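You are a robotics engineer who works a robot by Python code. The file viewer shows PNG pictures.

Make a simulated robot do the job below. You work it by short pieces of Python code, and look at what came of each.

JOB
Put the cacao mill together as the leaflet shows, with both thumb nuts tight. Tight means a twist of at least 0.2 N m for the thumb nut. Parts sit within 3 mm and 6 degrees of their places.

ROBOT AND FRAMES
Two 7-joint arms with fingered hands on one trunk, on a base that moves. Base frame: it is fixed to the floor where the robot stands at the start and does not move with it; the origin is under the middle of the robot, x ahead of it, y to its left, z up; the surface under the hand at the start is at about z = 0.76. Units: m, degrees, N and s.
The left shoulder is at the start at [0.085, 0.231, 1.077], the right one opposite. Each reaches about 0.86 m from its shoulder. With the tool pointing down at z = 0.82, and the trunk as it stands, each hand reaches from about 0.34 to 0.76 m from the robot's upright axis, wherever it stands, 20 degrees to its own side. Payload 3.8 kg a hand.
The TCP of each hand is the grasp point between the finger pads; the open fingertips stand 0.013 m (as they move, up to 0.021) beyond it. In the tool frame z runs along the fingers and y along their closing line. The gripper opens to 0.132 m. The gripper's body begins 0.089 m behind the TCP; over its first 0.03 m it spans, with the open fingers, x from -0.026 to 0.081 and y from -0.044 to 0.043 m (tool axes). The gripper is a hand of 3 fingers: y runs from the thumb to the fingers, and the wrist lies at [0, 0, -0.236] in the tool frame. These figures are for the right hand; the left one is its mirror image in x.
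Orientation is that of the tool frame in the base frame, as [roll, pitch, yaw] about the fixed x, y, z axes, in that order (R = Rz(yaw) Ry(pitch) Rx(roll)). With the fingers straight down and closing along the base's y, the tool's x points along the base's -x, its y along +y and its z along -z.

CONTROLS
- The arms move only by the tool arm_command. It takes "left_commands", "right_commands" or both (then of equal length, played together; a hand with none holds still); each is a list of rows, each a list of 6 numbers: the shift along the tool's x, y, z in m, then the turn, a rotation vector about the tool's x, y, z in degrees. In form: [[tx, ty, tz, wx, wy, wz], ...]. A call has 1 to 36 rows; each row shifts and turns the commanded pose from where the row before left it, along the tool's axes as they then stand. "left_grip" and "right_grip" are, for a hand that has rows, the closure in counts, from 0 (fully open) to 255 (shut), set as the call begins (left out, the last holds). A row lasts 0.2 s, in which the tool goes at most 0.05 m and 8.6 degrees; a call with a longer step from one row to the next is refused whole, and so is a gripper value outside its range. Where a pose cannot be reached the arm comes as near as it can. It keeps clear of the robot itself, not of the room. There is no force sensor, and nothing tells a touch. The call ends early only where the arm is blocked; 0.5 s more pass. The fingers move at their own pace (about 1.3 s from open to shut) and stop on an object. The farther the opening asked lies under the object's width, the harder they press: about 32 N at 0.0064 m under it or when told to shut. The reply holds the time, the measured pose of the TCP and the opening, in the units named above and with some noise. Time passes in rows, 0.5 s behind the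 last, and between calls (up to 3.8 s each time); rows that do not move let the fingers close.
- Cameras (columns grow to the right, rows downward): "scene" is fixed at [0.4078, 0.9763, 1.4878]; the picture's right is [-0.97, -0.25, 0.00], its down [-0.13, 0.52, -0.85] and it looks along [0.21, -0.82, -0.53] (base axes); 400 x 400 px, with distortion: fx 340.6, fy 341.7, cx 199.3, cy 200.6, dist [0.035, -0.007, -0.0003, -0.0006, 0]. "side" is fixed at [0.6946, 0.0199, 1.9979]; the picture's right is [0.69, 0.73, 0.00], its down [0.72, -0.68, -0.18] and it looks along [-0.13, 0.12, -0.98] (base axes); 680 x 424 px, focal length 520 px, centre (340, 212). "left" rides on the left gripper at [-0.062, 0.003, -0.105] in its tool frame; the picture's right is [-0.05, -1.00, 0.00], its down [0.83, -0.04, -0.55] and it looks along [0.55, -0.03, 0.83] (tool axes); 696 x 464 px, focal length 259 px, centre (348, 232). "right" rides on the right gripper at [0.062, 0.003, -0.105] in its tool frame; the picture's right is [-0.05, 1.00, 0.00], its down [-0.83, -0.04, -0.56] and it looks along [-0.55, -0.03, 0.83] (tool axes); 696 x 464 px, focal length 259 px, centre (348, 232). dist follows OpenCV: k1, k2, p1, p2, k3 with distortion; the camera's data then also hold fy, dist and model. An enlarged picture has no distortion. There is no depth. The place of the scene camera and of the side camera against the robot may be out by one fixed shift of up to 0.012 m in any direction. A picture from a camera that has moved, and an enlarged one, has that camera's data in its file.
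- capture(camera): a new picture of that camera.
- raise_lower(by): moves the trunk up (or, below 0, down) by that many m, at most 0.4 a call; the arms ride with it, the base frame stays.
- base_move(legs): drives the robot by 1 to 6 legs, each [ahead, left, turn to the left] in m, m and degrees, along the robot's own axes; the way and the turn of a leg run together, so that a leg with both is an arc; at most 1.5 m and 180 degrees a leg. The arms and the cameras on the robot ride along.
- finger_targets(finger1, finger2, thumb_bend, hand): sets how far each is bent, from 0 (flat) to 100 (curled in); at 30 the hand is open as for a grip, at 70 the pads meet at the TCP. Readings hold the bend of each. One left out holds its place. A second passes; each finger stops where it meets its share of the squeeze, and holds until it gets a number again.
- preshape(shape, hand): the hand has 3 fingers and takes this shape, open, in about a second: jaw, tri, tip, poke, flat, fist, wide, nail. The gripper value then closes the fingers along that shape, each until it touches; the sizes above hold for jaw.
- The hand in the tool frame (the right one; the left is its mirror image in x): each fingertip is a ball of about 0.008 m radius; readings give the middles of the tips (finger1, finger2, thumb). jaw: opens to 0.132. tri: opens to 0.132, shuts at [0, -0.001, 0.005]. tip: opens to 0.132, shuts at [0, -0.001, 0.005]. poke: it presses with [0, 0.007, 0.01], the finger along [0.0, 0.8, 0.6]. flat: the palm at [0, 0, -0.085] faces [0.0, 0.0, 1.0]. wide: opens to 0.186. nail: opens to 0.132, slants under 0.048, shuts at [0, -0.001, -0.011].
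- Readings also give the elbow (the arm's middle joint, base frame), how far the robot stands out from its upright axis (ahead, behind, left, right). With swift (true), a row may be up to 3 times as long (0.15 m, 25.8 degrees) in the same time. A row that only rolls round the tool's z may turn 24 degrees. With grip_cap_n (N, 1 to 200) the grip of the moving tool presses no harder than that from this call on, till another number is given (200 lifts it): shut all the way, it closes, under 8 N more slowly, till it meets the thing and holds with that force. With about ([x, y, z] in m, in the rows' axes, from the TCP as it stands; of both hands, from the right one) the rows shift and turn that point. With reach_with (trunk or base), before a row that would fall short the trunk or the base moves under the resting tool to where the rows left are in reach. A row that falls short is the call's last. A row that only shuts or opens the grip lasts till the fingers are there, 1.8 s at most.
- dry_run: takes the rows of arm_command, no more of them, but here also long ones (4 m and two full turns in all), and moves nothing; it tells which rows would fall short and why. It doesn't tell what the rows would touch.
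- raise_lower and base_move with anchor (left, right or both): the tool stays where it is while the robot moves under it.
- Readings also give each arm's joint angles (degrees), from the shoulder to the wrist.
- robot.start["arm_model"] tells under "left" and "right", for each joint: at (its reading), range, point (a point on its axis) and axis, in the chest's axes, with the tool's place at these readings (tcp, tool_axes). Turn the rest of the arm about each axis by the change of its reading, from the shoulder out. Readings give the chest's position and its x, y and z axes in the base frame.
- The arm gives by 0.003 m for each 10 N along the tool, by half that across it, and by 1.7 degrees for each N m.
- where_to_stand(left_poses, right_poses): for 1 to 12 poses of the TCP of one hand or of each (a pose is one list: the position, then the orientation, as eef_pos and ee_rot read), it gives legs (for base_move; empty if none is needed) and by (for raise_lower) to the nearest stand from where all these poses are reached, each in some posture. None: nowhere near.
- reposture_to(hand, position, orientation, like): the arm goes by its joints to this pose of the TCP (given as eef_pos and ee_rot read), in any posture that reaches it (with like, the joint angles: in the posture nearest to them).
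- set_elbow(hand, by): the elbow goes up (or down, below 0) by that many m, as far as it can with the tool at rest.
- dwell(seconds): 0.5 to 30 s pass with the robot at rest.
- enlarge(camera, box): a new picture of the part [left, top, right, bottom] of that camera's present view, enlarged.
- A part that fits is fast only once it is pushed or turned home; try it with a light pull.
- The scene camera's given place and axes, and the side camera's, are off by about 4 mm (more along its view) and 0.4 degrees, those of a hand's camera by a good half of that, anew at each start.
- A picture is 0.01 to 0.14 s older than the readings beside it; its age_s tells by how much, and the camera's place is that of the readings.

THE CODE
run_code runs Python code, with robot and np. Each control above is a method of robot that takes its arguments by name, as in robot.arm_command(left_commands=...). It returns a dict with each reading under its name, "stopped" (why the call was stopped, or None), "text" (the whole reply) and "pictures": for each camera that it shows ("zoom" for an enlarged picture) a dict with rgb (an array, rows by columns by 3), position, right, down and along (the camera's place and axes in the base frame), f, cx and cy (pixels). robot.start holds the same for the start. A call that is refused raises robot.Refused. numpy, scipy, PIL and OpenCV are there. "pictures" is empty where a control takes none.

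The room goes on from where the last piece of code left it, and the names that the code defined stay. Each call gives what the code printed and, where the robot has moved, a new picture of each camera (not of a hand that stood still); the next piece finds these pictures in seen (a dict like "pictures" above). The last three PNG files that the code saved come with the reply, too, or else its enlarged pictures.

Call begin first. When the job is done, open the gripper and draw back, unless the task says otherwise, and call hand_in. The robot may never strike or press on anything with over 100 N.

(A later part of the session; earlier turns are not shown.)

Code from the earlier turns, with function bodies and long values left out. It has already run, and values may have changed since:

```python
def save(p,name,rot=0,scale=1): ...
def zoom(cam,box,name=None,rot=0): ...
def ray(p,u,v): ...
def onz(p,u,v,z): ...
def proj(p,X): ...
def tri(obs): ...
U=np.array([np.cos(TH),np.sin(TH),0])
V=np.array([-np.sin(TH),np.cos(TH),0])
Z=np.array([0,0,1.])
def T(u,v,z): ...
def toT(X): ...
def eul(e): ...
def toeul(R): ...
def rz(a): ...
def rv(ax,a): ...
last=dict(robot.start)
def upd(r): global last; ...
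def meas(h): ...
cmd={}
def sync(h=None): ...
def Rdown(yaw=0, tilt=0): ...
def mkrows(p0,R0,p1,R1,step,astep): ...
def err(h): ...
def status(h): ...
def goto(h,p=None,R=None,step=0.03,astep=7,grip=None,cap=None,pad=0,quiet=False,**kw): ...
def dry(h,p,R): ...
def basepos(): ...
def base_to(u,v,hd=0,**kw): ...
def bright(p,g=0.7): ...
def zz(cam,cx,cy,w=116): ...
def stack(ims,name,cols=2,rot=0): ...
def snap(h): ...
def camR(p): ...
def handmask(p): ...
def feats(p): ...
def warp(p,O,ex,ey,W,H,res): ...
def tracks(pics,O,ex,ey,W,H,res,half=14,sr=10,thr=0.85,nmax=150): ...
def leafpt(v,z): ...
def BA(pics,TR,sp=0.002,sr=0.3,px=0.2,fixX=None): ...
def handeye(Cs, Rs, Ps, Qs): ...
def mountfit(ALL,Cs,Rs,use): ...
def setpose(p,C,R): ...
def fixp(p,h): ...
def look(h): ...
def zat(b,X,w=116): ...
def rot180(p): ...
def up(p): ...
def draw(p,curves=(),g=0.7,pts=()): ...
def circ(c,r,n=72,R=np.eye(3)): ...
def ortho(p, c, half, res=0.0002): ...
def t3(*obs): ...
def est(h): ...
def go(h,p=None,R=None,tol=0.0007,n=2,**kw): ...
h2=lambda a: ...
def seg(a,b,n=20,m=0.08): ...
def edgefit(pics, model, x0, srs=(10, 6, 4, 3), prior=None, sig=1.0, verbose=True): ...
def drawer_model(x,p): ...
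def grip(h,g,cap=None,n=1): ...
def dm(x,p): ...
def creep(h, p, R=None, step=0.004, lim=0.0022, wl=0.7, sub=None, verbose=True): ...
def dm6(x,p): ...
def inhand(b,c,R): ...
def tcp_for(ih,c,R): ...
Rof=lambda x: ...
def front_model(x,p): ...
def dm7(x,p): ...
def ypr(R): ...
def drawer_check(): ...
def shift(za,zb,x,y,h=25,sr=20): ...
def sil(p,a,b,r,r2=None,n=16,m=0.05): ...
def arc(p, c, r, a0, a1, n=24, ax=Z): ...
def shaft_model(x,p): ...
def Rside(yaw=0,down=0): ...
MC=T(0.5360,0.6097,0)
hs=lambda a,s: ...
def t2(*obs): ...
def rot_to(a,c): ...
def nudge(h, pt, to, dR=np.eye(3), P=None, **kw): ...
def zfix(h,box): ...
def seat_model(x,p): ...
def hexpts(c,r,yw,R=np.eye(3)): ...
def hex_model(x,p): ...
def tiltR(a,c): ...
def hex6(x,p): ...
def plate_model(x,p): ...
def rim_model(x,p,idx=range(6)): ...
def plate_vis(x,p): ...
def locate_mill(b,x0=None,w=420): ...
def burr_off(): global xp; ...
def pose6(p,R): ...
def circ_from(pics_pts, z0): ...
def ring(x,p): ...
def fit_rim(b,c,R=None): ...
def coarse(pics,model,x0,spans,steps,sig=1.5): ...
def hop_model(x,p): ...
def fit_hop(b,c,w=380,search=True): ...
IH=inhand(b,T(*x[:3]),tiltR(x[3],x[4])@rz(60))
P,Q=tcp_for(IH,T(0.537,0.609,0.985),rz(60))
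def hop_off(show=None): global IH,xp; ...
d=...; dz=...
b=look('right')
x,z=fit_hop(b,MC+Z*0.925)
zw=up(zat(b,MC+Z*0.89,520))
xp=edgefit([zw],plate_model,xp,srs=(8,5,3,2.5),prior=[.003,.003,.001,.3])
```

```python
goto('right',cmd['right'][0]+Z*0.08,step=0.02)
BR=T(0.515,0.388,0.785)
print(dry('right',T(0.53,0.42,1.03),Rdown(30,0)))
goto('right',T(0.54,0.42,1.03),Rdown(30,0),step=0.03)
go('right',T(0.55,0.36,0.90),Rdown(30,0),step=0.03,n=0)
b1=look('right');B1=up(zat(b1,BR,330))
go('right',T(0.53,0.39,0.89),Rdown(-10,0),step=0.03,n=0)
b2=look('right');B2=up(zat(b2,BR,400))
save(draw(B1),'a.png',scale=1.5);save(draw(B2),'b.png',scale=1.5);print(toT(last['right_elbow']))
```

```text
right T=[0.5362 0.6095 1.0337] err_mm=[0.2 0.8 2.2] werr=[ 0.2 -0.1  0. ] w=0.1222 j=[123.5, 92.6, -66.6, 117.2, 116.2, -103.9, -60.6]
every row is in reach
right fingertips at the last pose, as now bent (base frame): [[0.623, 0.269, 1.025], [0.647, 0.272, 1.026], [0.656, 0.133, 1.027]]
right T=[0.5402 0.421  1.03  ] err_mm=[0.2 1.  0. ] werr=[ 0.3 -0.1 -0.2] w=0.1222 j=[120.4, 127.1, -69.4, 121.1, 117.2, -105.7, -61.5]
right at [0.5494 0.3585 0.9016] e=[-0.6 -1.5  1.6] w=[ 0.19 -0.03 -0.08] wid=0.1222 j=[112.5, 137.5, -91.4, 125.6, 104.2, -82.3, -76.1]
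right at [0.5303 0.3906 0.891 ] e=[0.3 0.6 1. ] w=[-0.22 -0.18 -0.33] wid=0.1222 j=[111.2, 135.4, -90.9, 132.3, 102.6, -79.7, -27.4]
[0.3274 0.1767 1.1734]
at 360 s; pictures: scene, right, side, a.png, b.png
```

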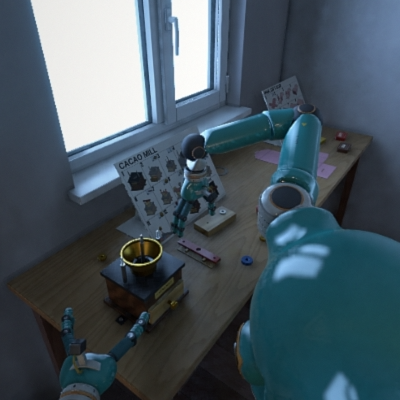

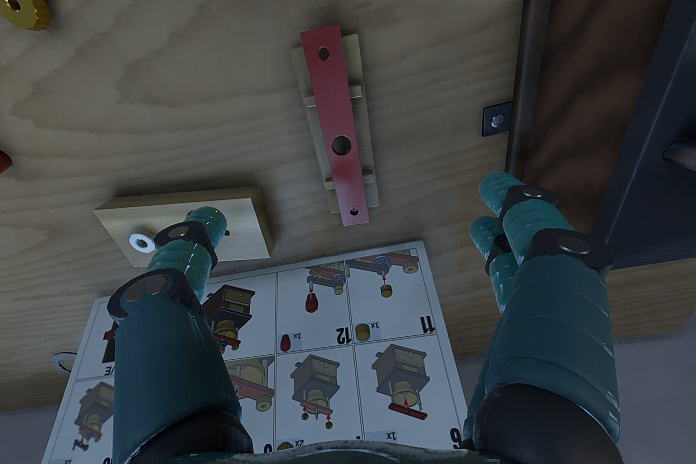

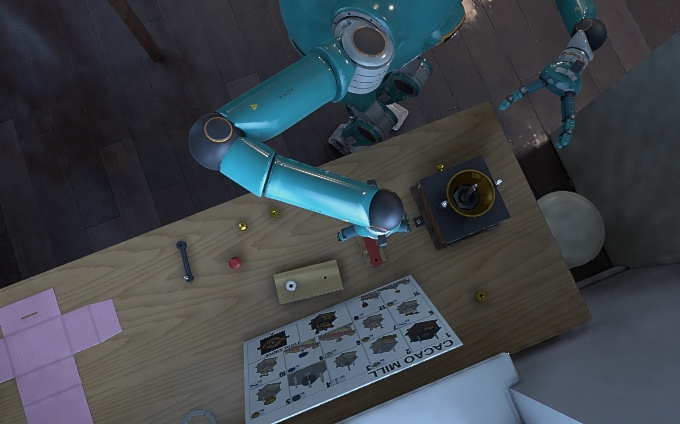

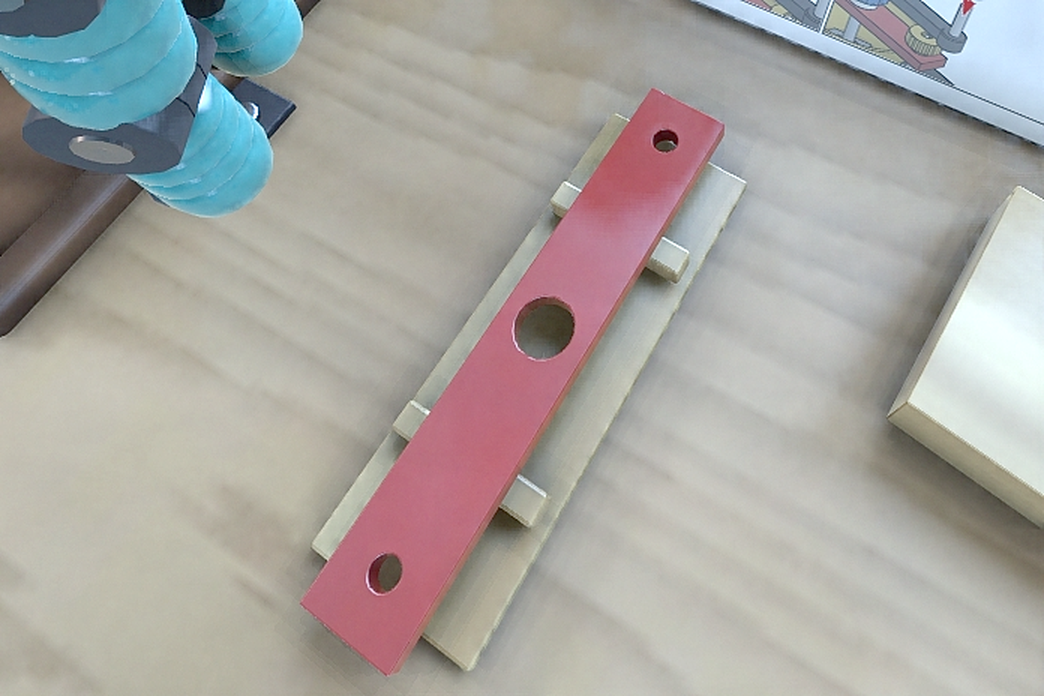

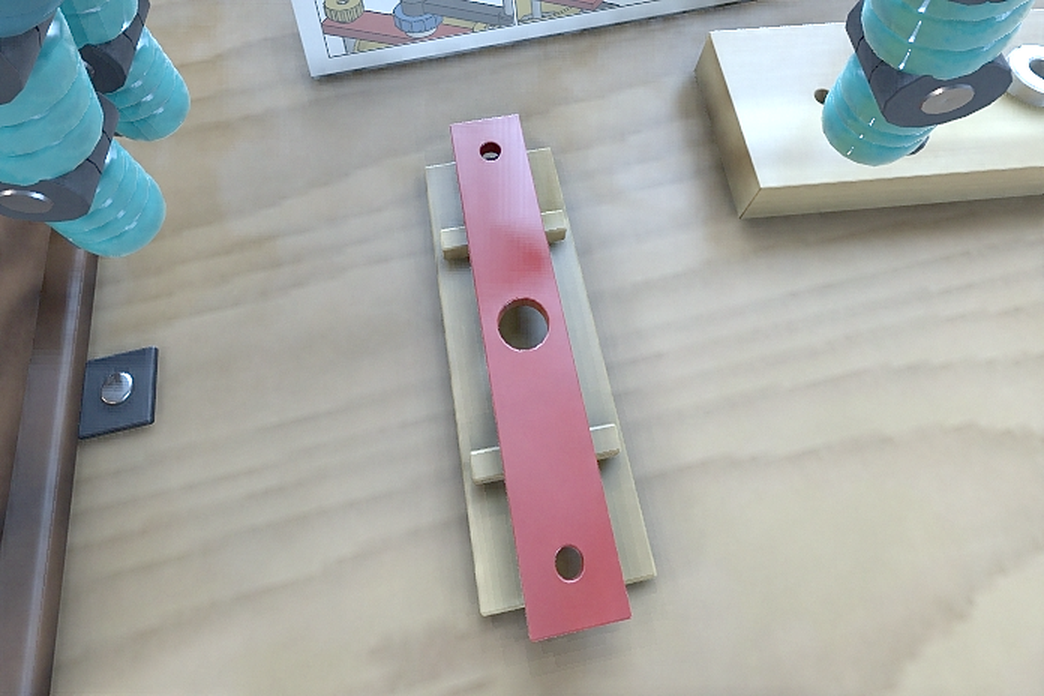

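```python
pts={}
for n,a,c in [('far',(665,140),(490,151)),('mid',(544,328),(523,324)),('near',(383,573),(569,563)),('fl',(653,88),(450,124)),('fr',(725,124),(518,114)),('nl',(301,602),(531,641)),('nr',(386,674),(631,616))]:
    pts[n],e=t3((B1,*hs(a,1.5)),(B2,*hs(c,1.5)));print(n,pts[n],e)
d=pts['far']-pts['near'];print(np.linalg.norm(d),np.degrees(np.arctan2(d[1],d[0])))
def bridge_model(x,p,dims=None,sides=True):
    R=Rof(x);c=T(*x[:3]);f=R@U;l=R@V;n=R@Z
    L,W,S,r1,r2=dims if dims is not None else x[6:]
    cs=[arc(p,c+f*S*k,r,-180,180,30,n) for k,r in((1,r1),(-1,r1),(0,r2))]
    cs+=[seg(c+f*L+l*W,c+f*L-l*W,8),seg(c-f*L+l*W,c-f*L-l*W,8)]
    if sides: cs+=[seg(c+f*L+l*W*s,c-f*L+l*W*s,30) for s in(1,-1)]
    return cs
xbr=edgefit([B1,B2],bridge_model,[*pts['mid'],np.degrees(np.arctan2(d[1],d[0])),0,0,0.077,0.012,0.062,0.0038,0.0075],srs=(3,2.5),prior=[.01,.01,.01,3,.05,.05,.01,.01,.01,.01,.01])
stack([draw(p,bridge_model(xbr,p)) for p in(B1,B2)],'a.png')
```

```text
far [0.5843 0.3825 0.7823] [0.0003, 0.0003]
mid [0.5222 0.3856 0.7818] [0.0001, 0.0001]
near [0.4604 0.3889 0.7831] [0.0002, 0.0002]
fl [0.5987 0.3943 0.782 ] [0.0, 0.0]
fr [0.5974 0.3689 0.7821] [0.0002, 0.0002]
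nl [0.4474 0.4023 0.781 ] [0.0003, 0.0003]
nr [0.4465 0.3769 0.7832] [0.0002, 0.0002]
0.12397939427327129 -2.9439547231763186
fit [ 0.5224  0.3856  0.7827 -2.9037  0.0026  0.0012  0.0756  0.0128  0.0618  0.0037  0.0079] med px 0.21 inl 0.99
at 360 s; pictures: a.png
```

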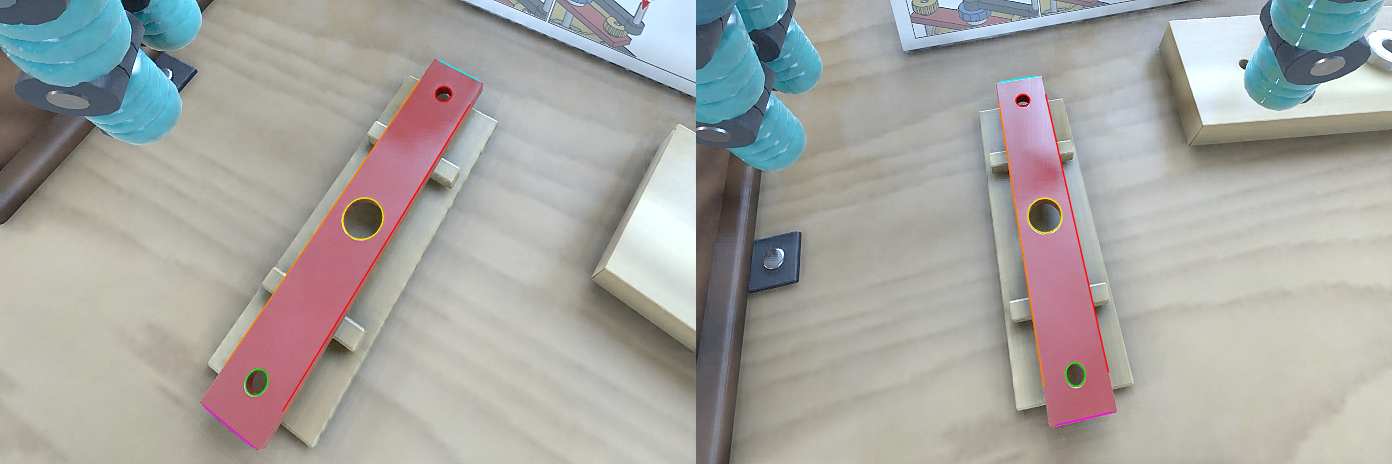

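```python
BD=[0.0756,0.0128,0.062,0.0037,0.0079]
BRc=T(*xbr[:3]);BYW=xbr[3]
go('right',BRc+Z*0.035,Rdown(BYW,0),grip=165)
def fit_bridge(b,c,R,search=True,w=696):
    z=up(zat(b,c,w)) if w<690 else up(b)
    m=lambda x,p:bridge_model(x,p,BD)
    x=[*toT(c),*ypr(R)]
    if search: x=coarse([z],m,x,[.003,.003,.001,1,0,0],[.0007,.0007,.001,1,1,1])
    return edgefit([z],m,x,srs=(3,2.5),prior=[.01,.01,.003,2,1,1]),z
b=look('right');x,z=fit_bridge(b,BRc,rz(BYW),w=520);print('moved',(x[:3]-xbr[:3])*1e3)
zl=zat(look('left'),BRc,116)
stack([draw(z,bridge_model(x,z,BD)),draw(zl)],'a.png')
```

```text
right at [0.5218 0.3856 0.8183] e=[-0.6  0.1  0.5] w=[ 0.17 -0.13 -0.17] wid=0.0472 j=[106.3, 133.0, -102.7, 134.0, 93.0, -65.4, -32.6]
fit [ 0.5219  0.3854  0.7835 -2.9794  0.3073  0.2553] med px 0.2 inl 0.94
moved [-0.4765 -0.1568  0.7417]
at 363 s; pictures: scene, right, side, a.png
```

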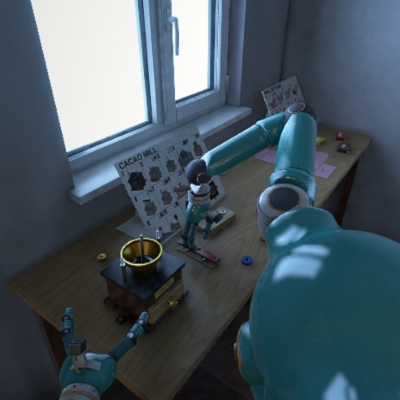

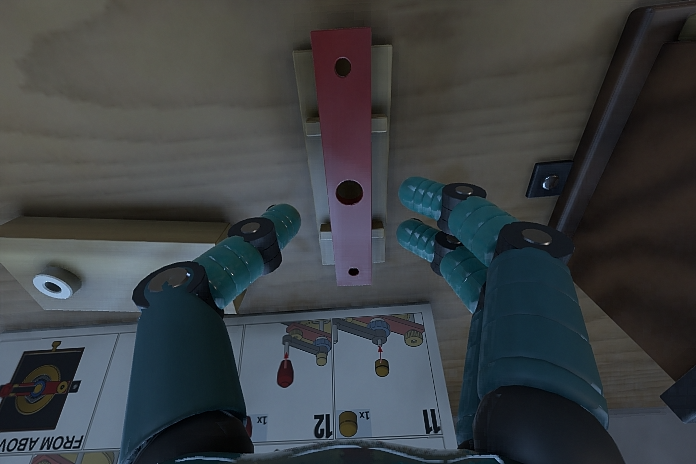

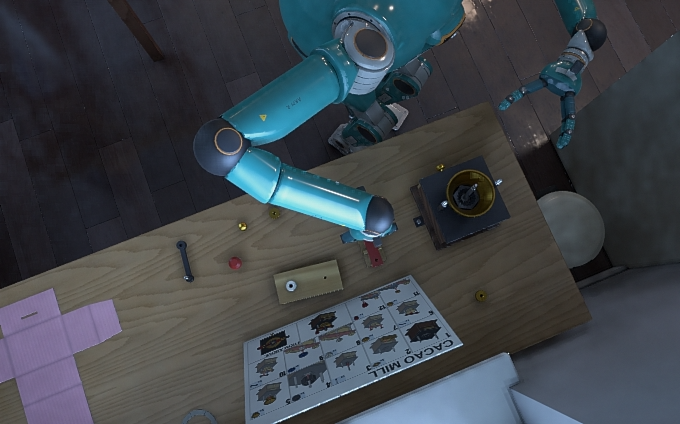

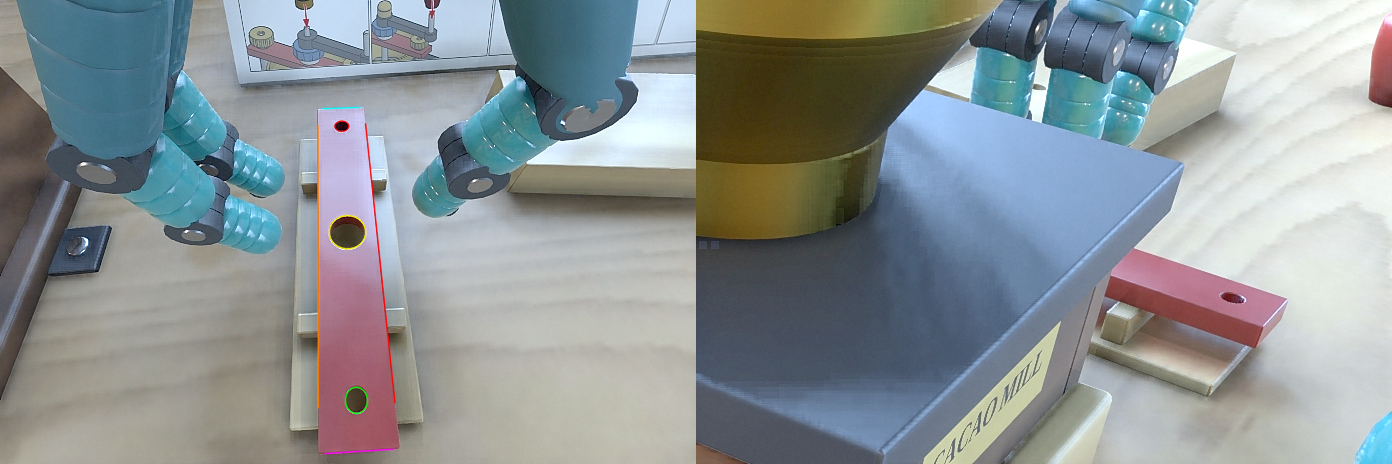

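```python
goto('right',BRc+Z*0.006,step=0.01,pad=1)
b=look('right');x,z=fit_bridge(b,BRc,rz(BYW),w=600);P,Q=b['tcp'];t=Q.T@(T(*x[:3])-P);print('in tool',t)
goto('right',cmd['right'][0]+Q@(t-[0,-0.0008,0.0003]),step=0.004,pad=1)
b=look('right');x,z=fit_bridge(b,T(*x[:3]),Rof(x),w=600);P,Q=b['tcp'];t=Q.T@(T(*x[:3])-P);print('in tool',t)
if abs(t[2])<0.0015:
    grip('right',255,14)
    goto('right',cmd['right'][0]+Z*0.025,step=0.006,pad=1)
    b=look('right');P,Q=b['tcp'];x,z=fit_bridge(b,P,rz(BYW),w=600);print('in tool',Q.T@(T(*x[:3])-P))
save(draw(z,bridge_model(x,z,BD)),'a.png',scale=1.5)
```

```text
right T=[0.5217 0.3852 0.7892] err_mm=[-0.7 -0.3  0.5] werr=[-0.  -0.1 -0.3] w=0.0472 j=[103.6, 129.9, -106.6, 133.2, 89.0, -59.6, -30.5]
fit [ 0.5226  0.385   0.7829 -3.0472  0.2151  0.23  ] med px 0.16 inl 0.95
in tool [-0.0001  0.0002  0.0059]
right T=[0.522  0.3861 0.7836] err_mm=[-0.6 -0.5  0.5] werr=[ 0.2 -0.1 -0.2] w=0.0472 j=[103.1, 129.1, -107.3, 133.2, 88.1, -58.4, -29.8]
fit [ 0.5229  0.385   0.7835 -2.9038  0.1584  0.0212] med px 0.17 inl 0.95
in tool [-0.0005 -0.001   0.0003]
grip 255 w 0.0221 [64.0, 64.0, 63.0] [[0.0119, 0.0182, 0.0047], [-0.0122, 0.0179, 0.0047], [0.0002, -0.0203, 0.0048]] None
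right T=[0.522  0.3863 0.8091] err_mm=[-0.6 -0.2  1. ] werr=[ 0.2 -0.1 -0.2] w=0.0222 j=[107.1, 131.7, -105.5, 133.8, 91.1, -64.0, -31.5]
fit [ 0.5222  0.3853  0.8085 -3.0051  0.3941  0.1735] med px 0.17 inl 0.95
in tool [-0.0005 -0.0008  0.0003]
at 367 s; pictures: scene, right, side, a.png
```

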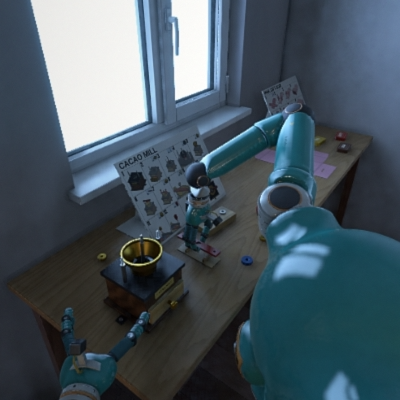

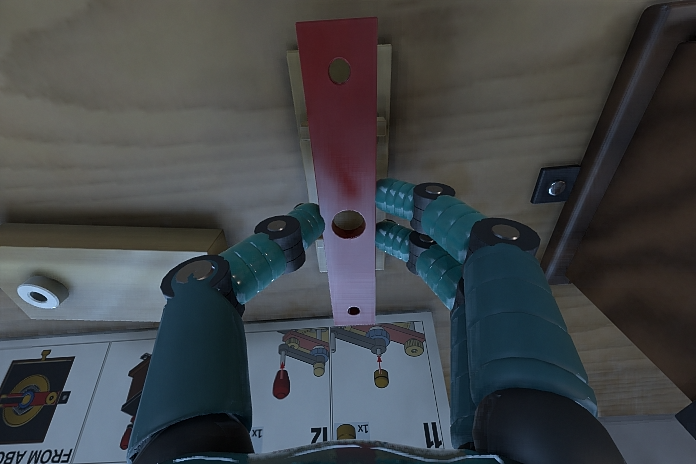

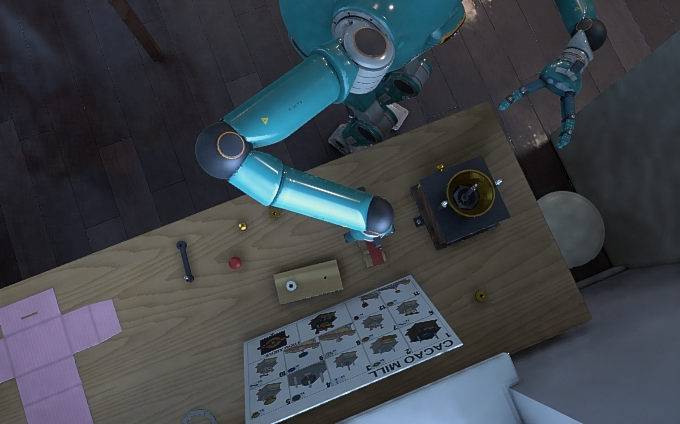

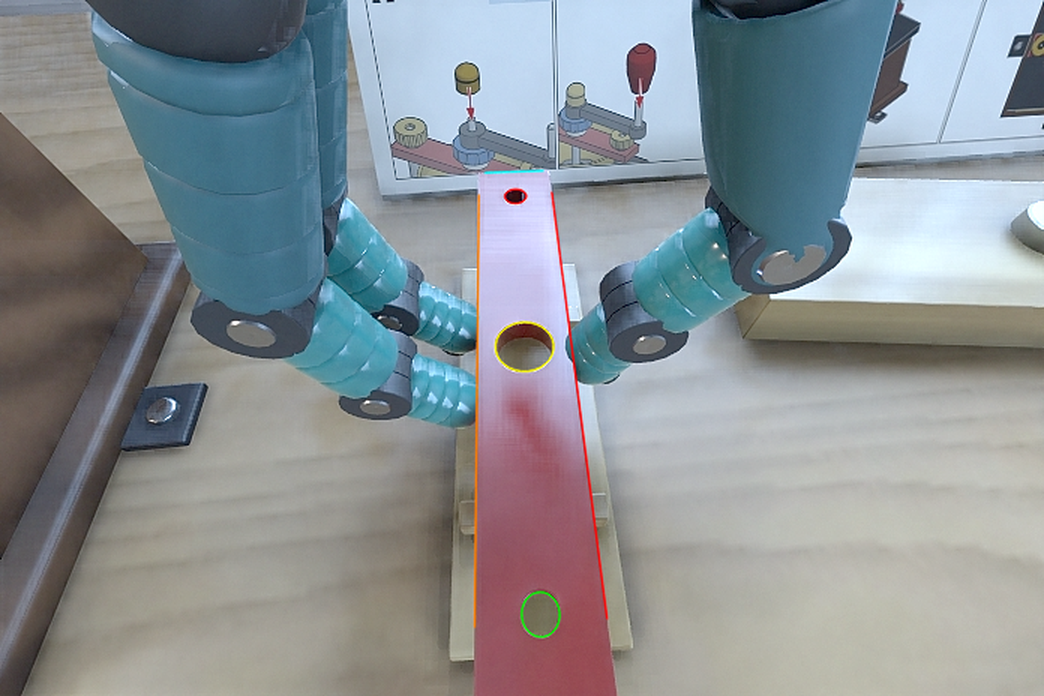

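```python
IH=inhand(b,T(*x[:3]),Rof(x))
goto('right',cmd['right'][0]+Z*0.21,step=0.025)
P,Q=tcp_for(IH,T(0.535,0.609,1.02),rz(89.65));print(dry('right',P,Q))
go('right',P,Q,step=0.02,astep=6)
P,Q=tcp_for(IH,T(0.534,0.609,0.998),rz(89.65));go('right',P,Q,step=0.01)
b=look('right');l=look('left');P,Q=b['tcp'];c=P+Q@IH[0]
x,z=fit_bridge(b,c,Q@IH[1],search=False,w=600)
zl=zat(l,MC+Z*0.965,200);zc=up(zat(b,c,116));zn=up(zat(b,c-V*0.062,116))
stack([draw(z,bridge_model(x,z,BD)),draw(zl,bridge_model(x,zl,BD)),draw(zc),draw(zn)],'a.png')
```

```text
right T=[0.5219 0.3869 1.0184] err_mm=[-0.7  0.4  0.3] werr=[ 0.2 -0.1 -0.2] w=0.0224 j=[118.5, 135.2, -71.5, 124.7, 116.5, -103.1, -34.5]
every row is in reach
right fingertips at the last pose, as now bent (base frame): [[0.696, 0.372, 1.015], [0.705, 0.394, 1.016], [0.736, 0.369, 1.016]]
right at [0.5349 0.6076 1.0195] e=[ 0.8 -0.9 -0.9] w=[ 0.1   0.05 -0.16] wid=0.0224 j=[123.1, 94.4, -68.2, 118.9, 116.0, -101.0, -90.8]
right at [0.5327 0.6086 0.9983] e=[-0.4  0.  -0. ] w=[0.14 0.03 0.02] wid=0.0224 j=[120.4, 95.0, -68.8, 121.4, 114.2, -97.9, -90.5]
fit [ 0.5336  0.609   0.9978 89.6733  0.0403 -0.0056] med px 0.12 inl 0.99
at 375 s; pictures: scene, right, side, a.png
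```

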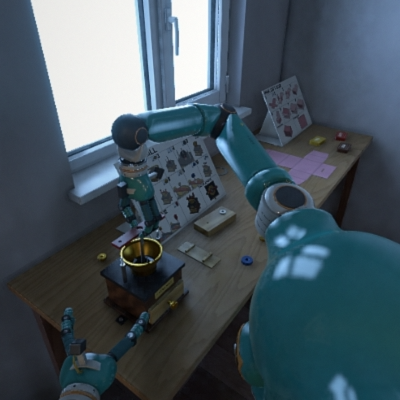

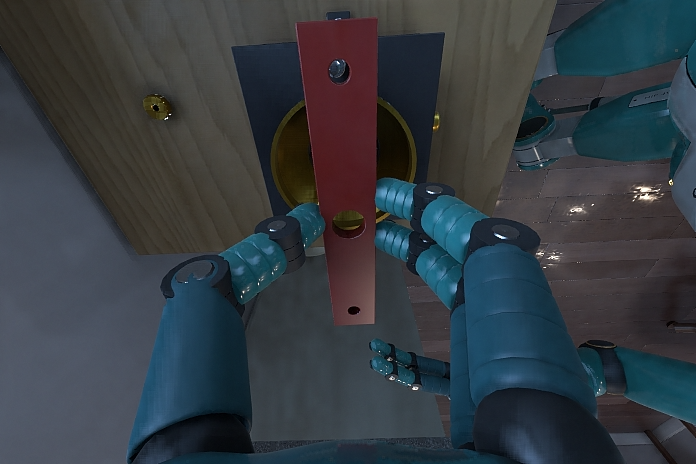

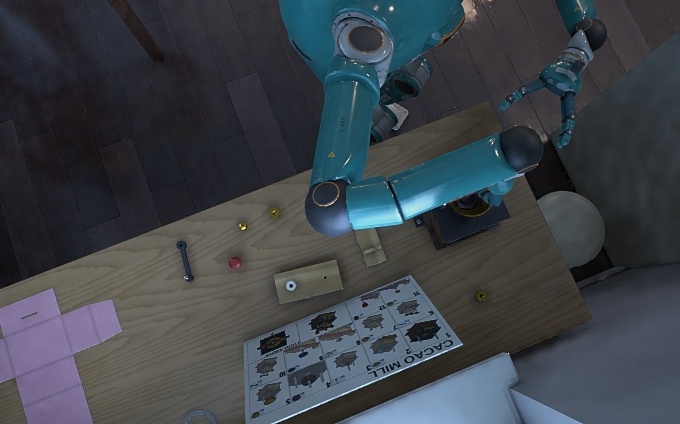

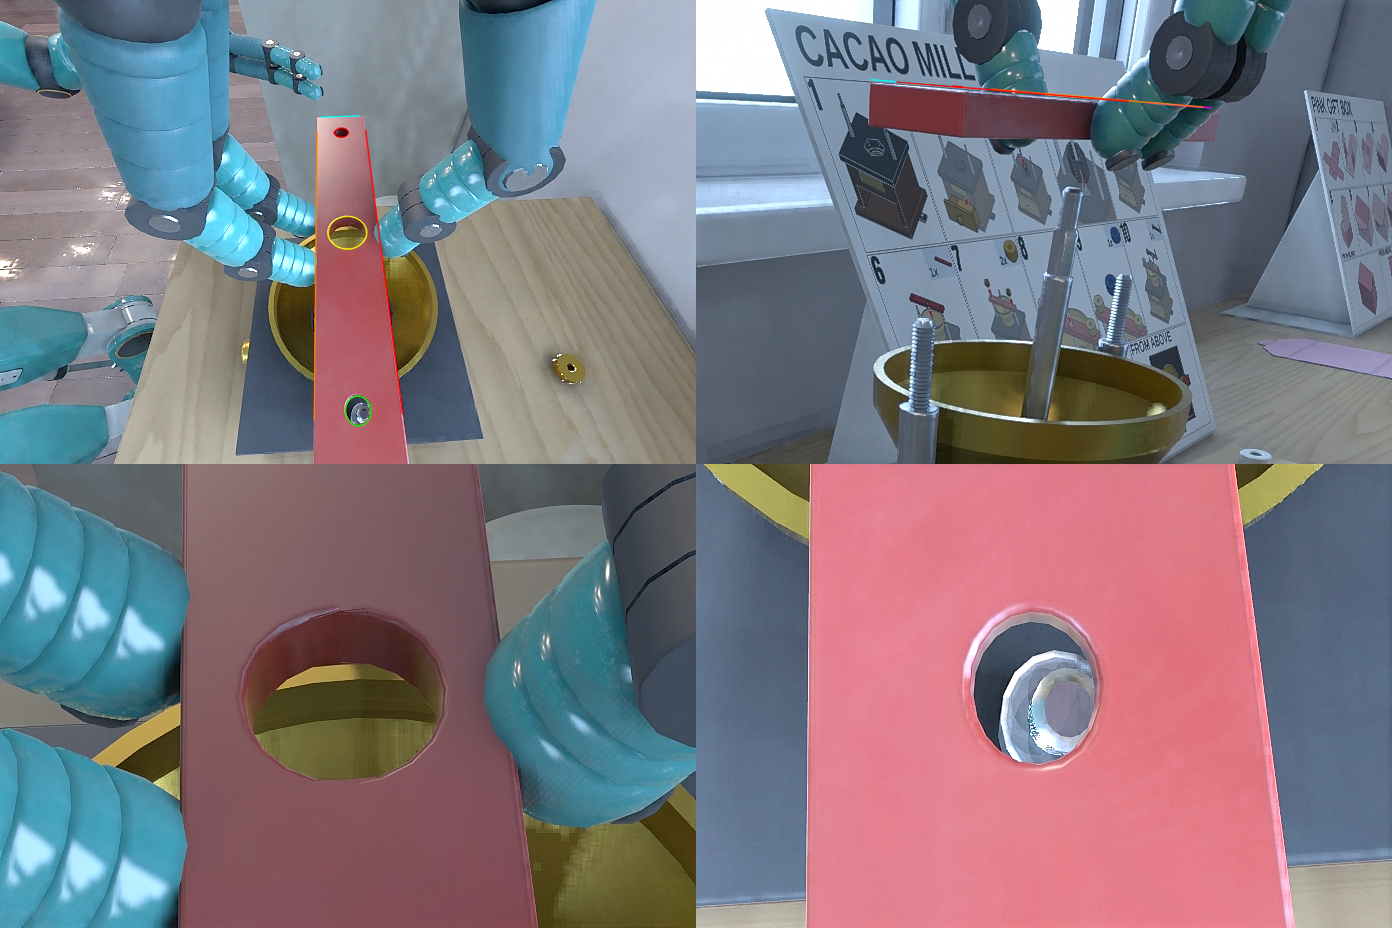

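```python
ok=creep('right',cmd['right'][0]-Z*0.021,step=0.007,lim=0.003)
b=look('right');l=look('left');P,Q=b['tcp'];c=P+Q@IH[0]
x,z=fit_bridge(b,c,Q@IH[1],search=False,w=600)
zw=up(zat(b,MC+Z*0.89-V*0.03,480));xp=edgefit([zw],plate_model,xp,srs=(8,5,3,2.5),prior=[.003,.003,.001,.3])
zl=zat(l,MC+Z*0.955,200);zc=up(zat(b,c,116));zn=up(zat(b,c-V*0.062,116))
stack([draw(zw,plate_model(xp,0)),draw(zl),draw(zc),draw(zn)],'a.png')
```

```text
[0.5342 0.6078 0.9917] lag=[ 1.5 -0.7  0.4] w=[-0.03  0.04 -0.04] wid=0.0224
  [0.5338 0.6086 0.9854] lag=[1.1 0.1 1.1] w=[-0.07  0.15 -0.19] wid=0.0224
  [0.5333 0.6071 0.9765] lag=[ 0.6 -1.5 -0.8] w=[-0.01  0.02 -0.13] wid=0.0224
fit [ 0.5342  0.6075  0.9761 89.5192  0.1627 -1.7827] med px 0.15 inl 0.98
fit [ 0.5383  0.6082  0.8703 -0.341 ] med px 0.02 inl 0.96
at 377 s; pictures: scene, right, side, a.png
```

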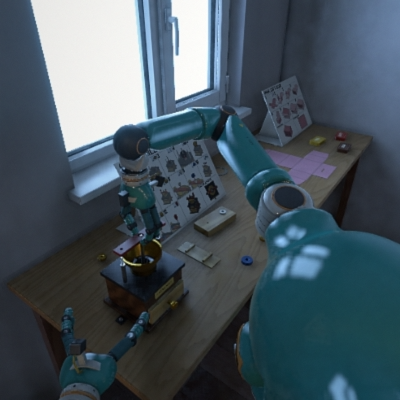

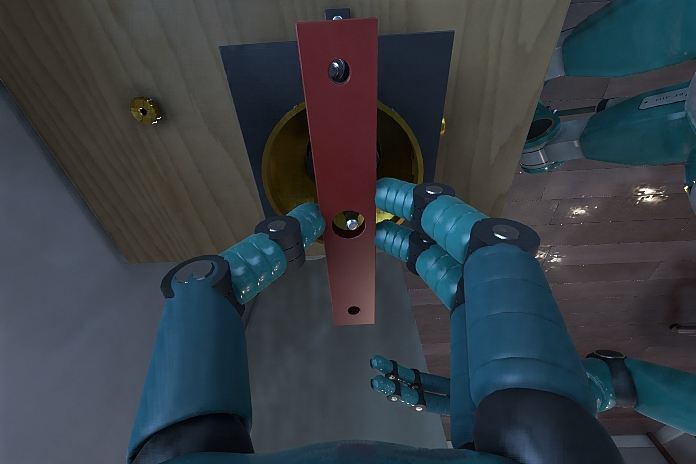

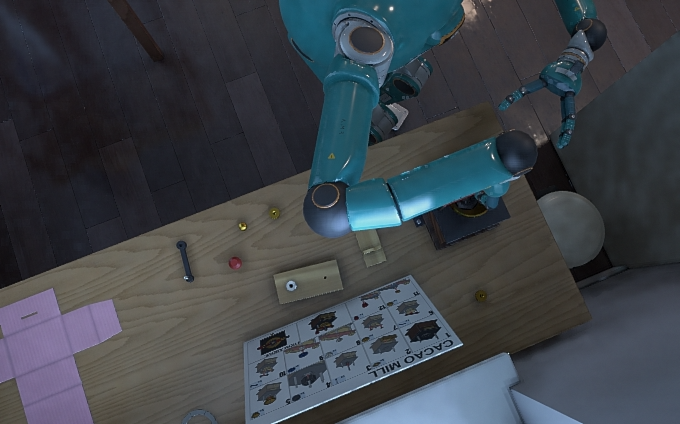

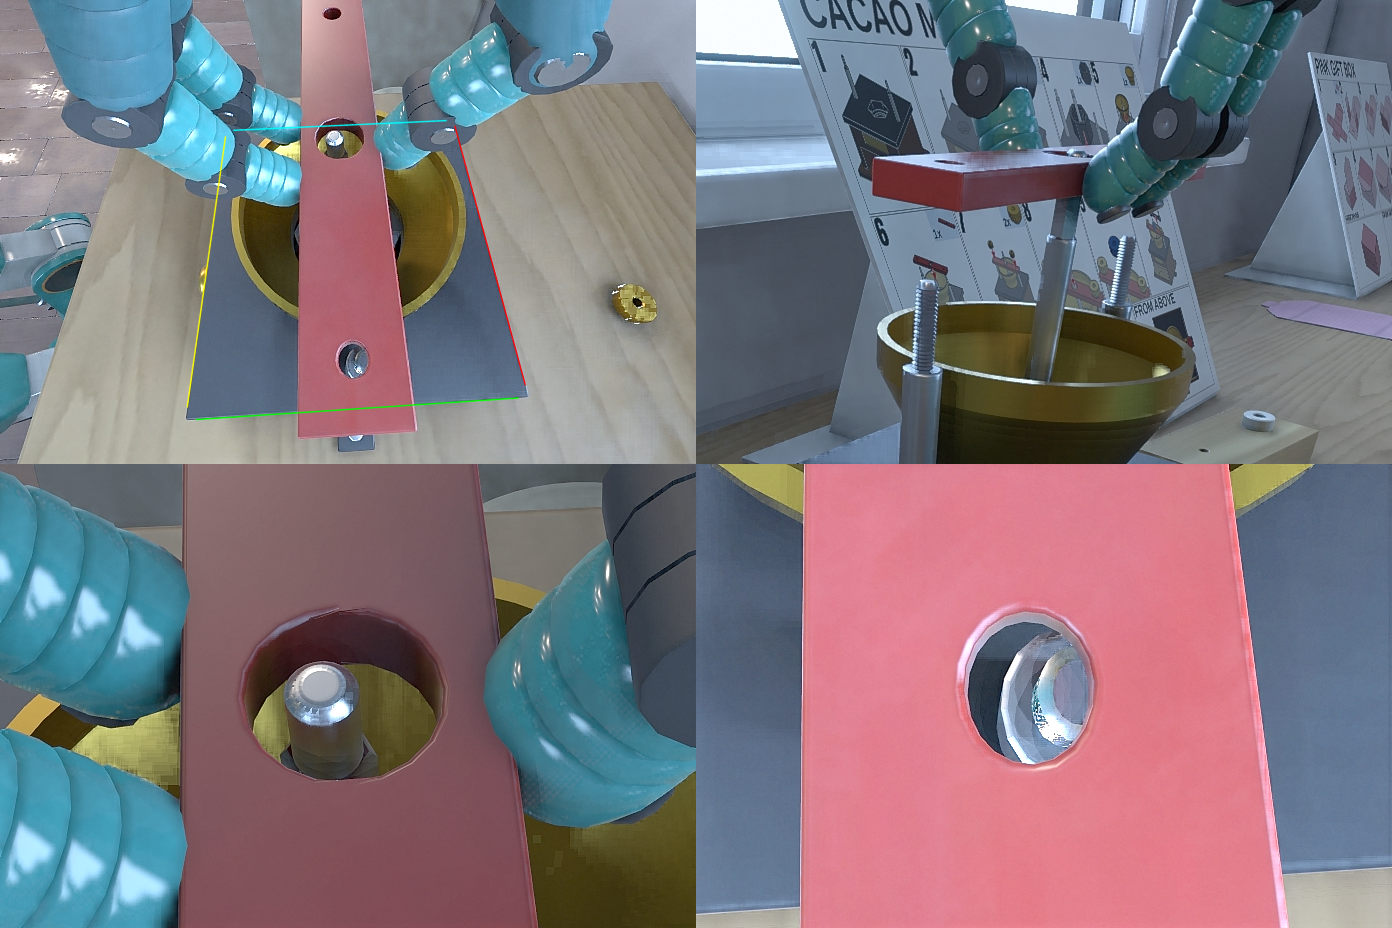

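```python
goto('right',cmd['right'][0]+T(0.0037,0.0007,-0.004),rz(0.13)@cmd['right'][1],step=0.003,pad=1)
goto('right',cmd['right'][0]-Z*0.010,step=0.004,pad=1)
def br_view(name):
    global xp
    b=look('right');l=look('left');P,Q=b['tcp'];c=P+Q@IH[0];R=Q@IH[1]
    zw=up(zat(b,MC+Z*0.89-V*0.03,480));xp=edgefit([zw],plate_model,xp,srs=(8,5,3,2.5),prior=[.003,.003,.001,.3])
    print('plate-bridge',(xp[:3]-toT(c))*1e3,'yaw',xp[3]+90-ypr(R)[0],ypr(R))
    zl=zat(l,MC+Z*0.95+V*0.03,130);zc=up(zat(b,c,116));zn=up(zat(b,c-V*0.062,116));zf=up(zat(b,c+V*0.062,116))
    stack([draw(zf),draw(zl),draw(zc),draw(zn)],name);return zn,zl,c
zn,zl,c=br_view('a.png')
```

```text
right T=[0.5375 0.6077 0.9723] err_mm=[ 0.6 -1.5 -1. ] werr=[ 0.1  0.1 -0.3] w=0.0224 j=[117.1, 95.3, -69.8, 122.8, 111.4, -94.5, -90.9]
right T=[0.5368 0.6068 0.9635] err_mm=[-0.  -2.4  0.2] werr=[ 0.1  0.  -0.3] w=0.0224 j=[115.9, 95.4, -70.2, 123.5, 110.4, -93.2, -90.8]
fit [ 0.5377  0.6082  0.8705 -0.279 ] med px 0.05 inl 0.95
plate-bridge [ -0.2199  -0.3712 -92.3501] yaw 0.1329513964093394 [89.5881 -0.0896  0.0583]
at 379 s; pictures: scene, right, side, a.png
```

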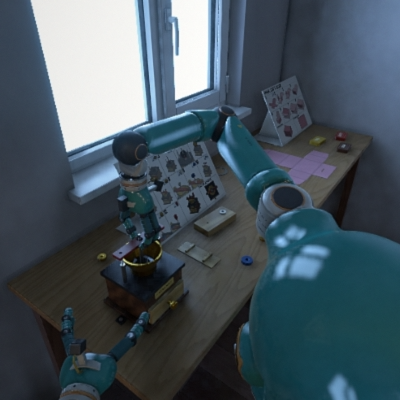

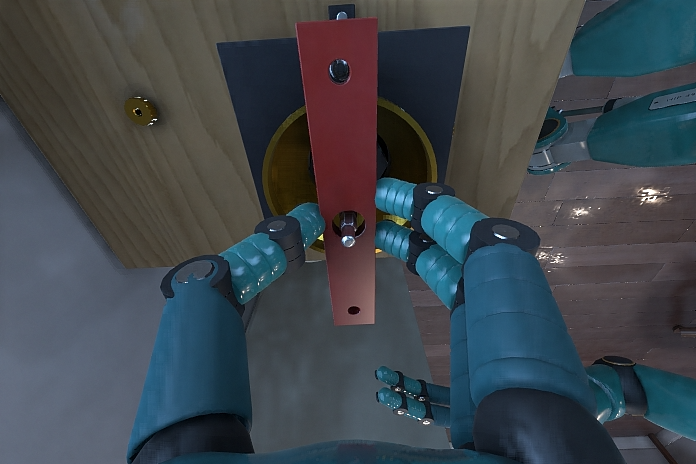

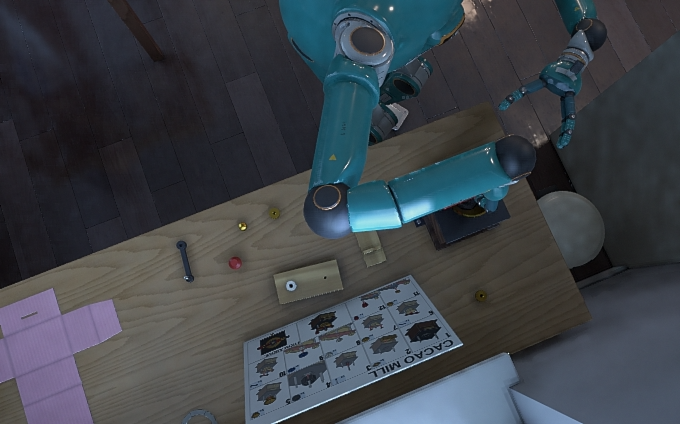

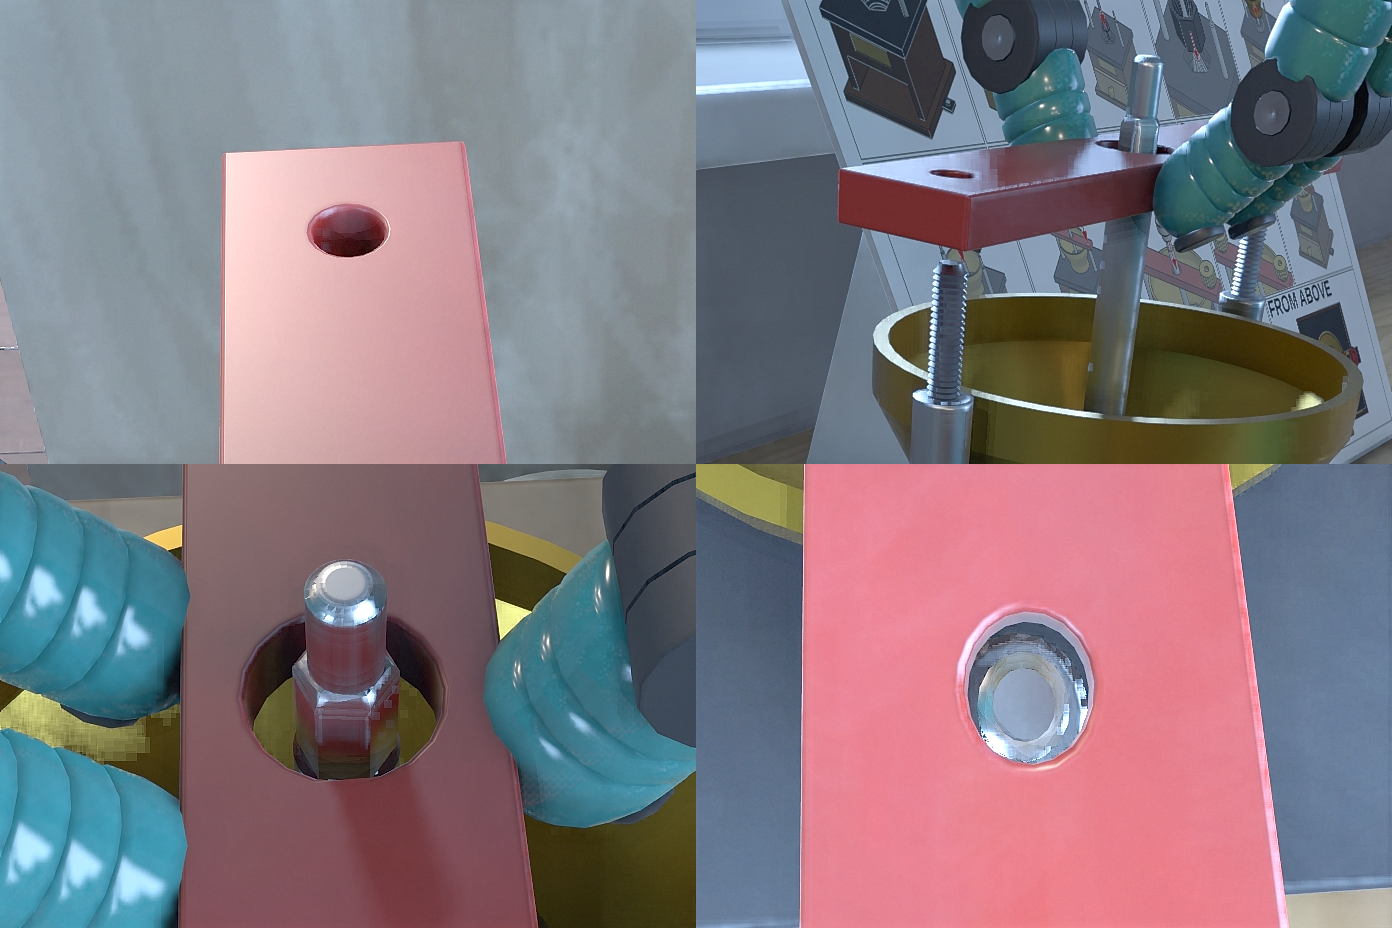

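```python
goto('right',cmd['right'][0]+T(-0.00035,-0.00045,-0.003),rz(0.1)@cmd['right'][1],step=0.003,pad=1)
zn,zl,c=br_view('a.png')
ok=creep('right',cmd['right'][0]-Z*0.008,step=0.002,lim=0.0025,wl=0.4)
zn,zl,c=br_view('b.png')
```

```text
right T=[0.537  0.6065 0.9592] err_mm=[ 0.5 -2.3 -1.1] werr=[ 0.1  0.  -0.4] w=0.0224 j=[115.5, 95.5, -70.3, 123.9, 110.1, -92.7, -90.8]
fit [ 0.5377  0.608   0.8705 -0.3506] med px 0.03 inl 0.95
plate-bridge [  0.1849   0.2279 -88.92  ] yaw 0.12477034536776443 [89.5247 -0.1048  0.0544]
  [0.5375 0.6082 0.9576] lag=[ 0.8  0.9 -0.2] w=[0.02 0.02 0.04] wid=0.0224
  [0.537  0.6082 0.956 ] lag=[0.4 0.9 0.2] w=[-0.04  0.11  0.01] wid=0.0224
  [0.5369 0.608  0.9532] lag=[ 0.2  0.7 -0.6] w=[0.03 0.1  0.02] wid=0.0224
  [0.537  0.6073 0.9537] lag=[ 0.4 -0.1  1.9] w=[0.02 0.09 0.03] wid=0.0224
fit [ 0.5376  0.6081  0.8713 -0.3057] med px 0.04 inl 0.95
plate-bridge [ -0.322    0.3483 -82.0045] yaw 0.13732819369144522 [89.557  -0.1238  0.1429]
at 382 s; pictures: scene, right, side, a.png, b.png
```

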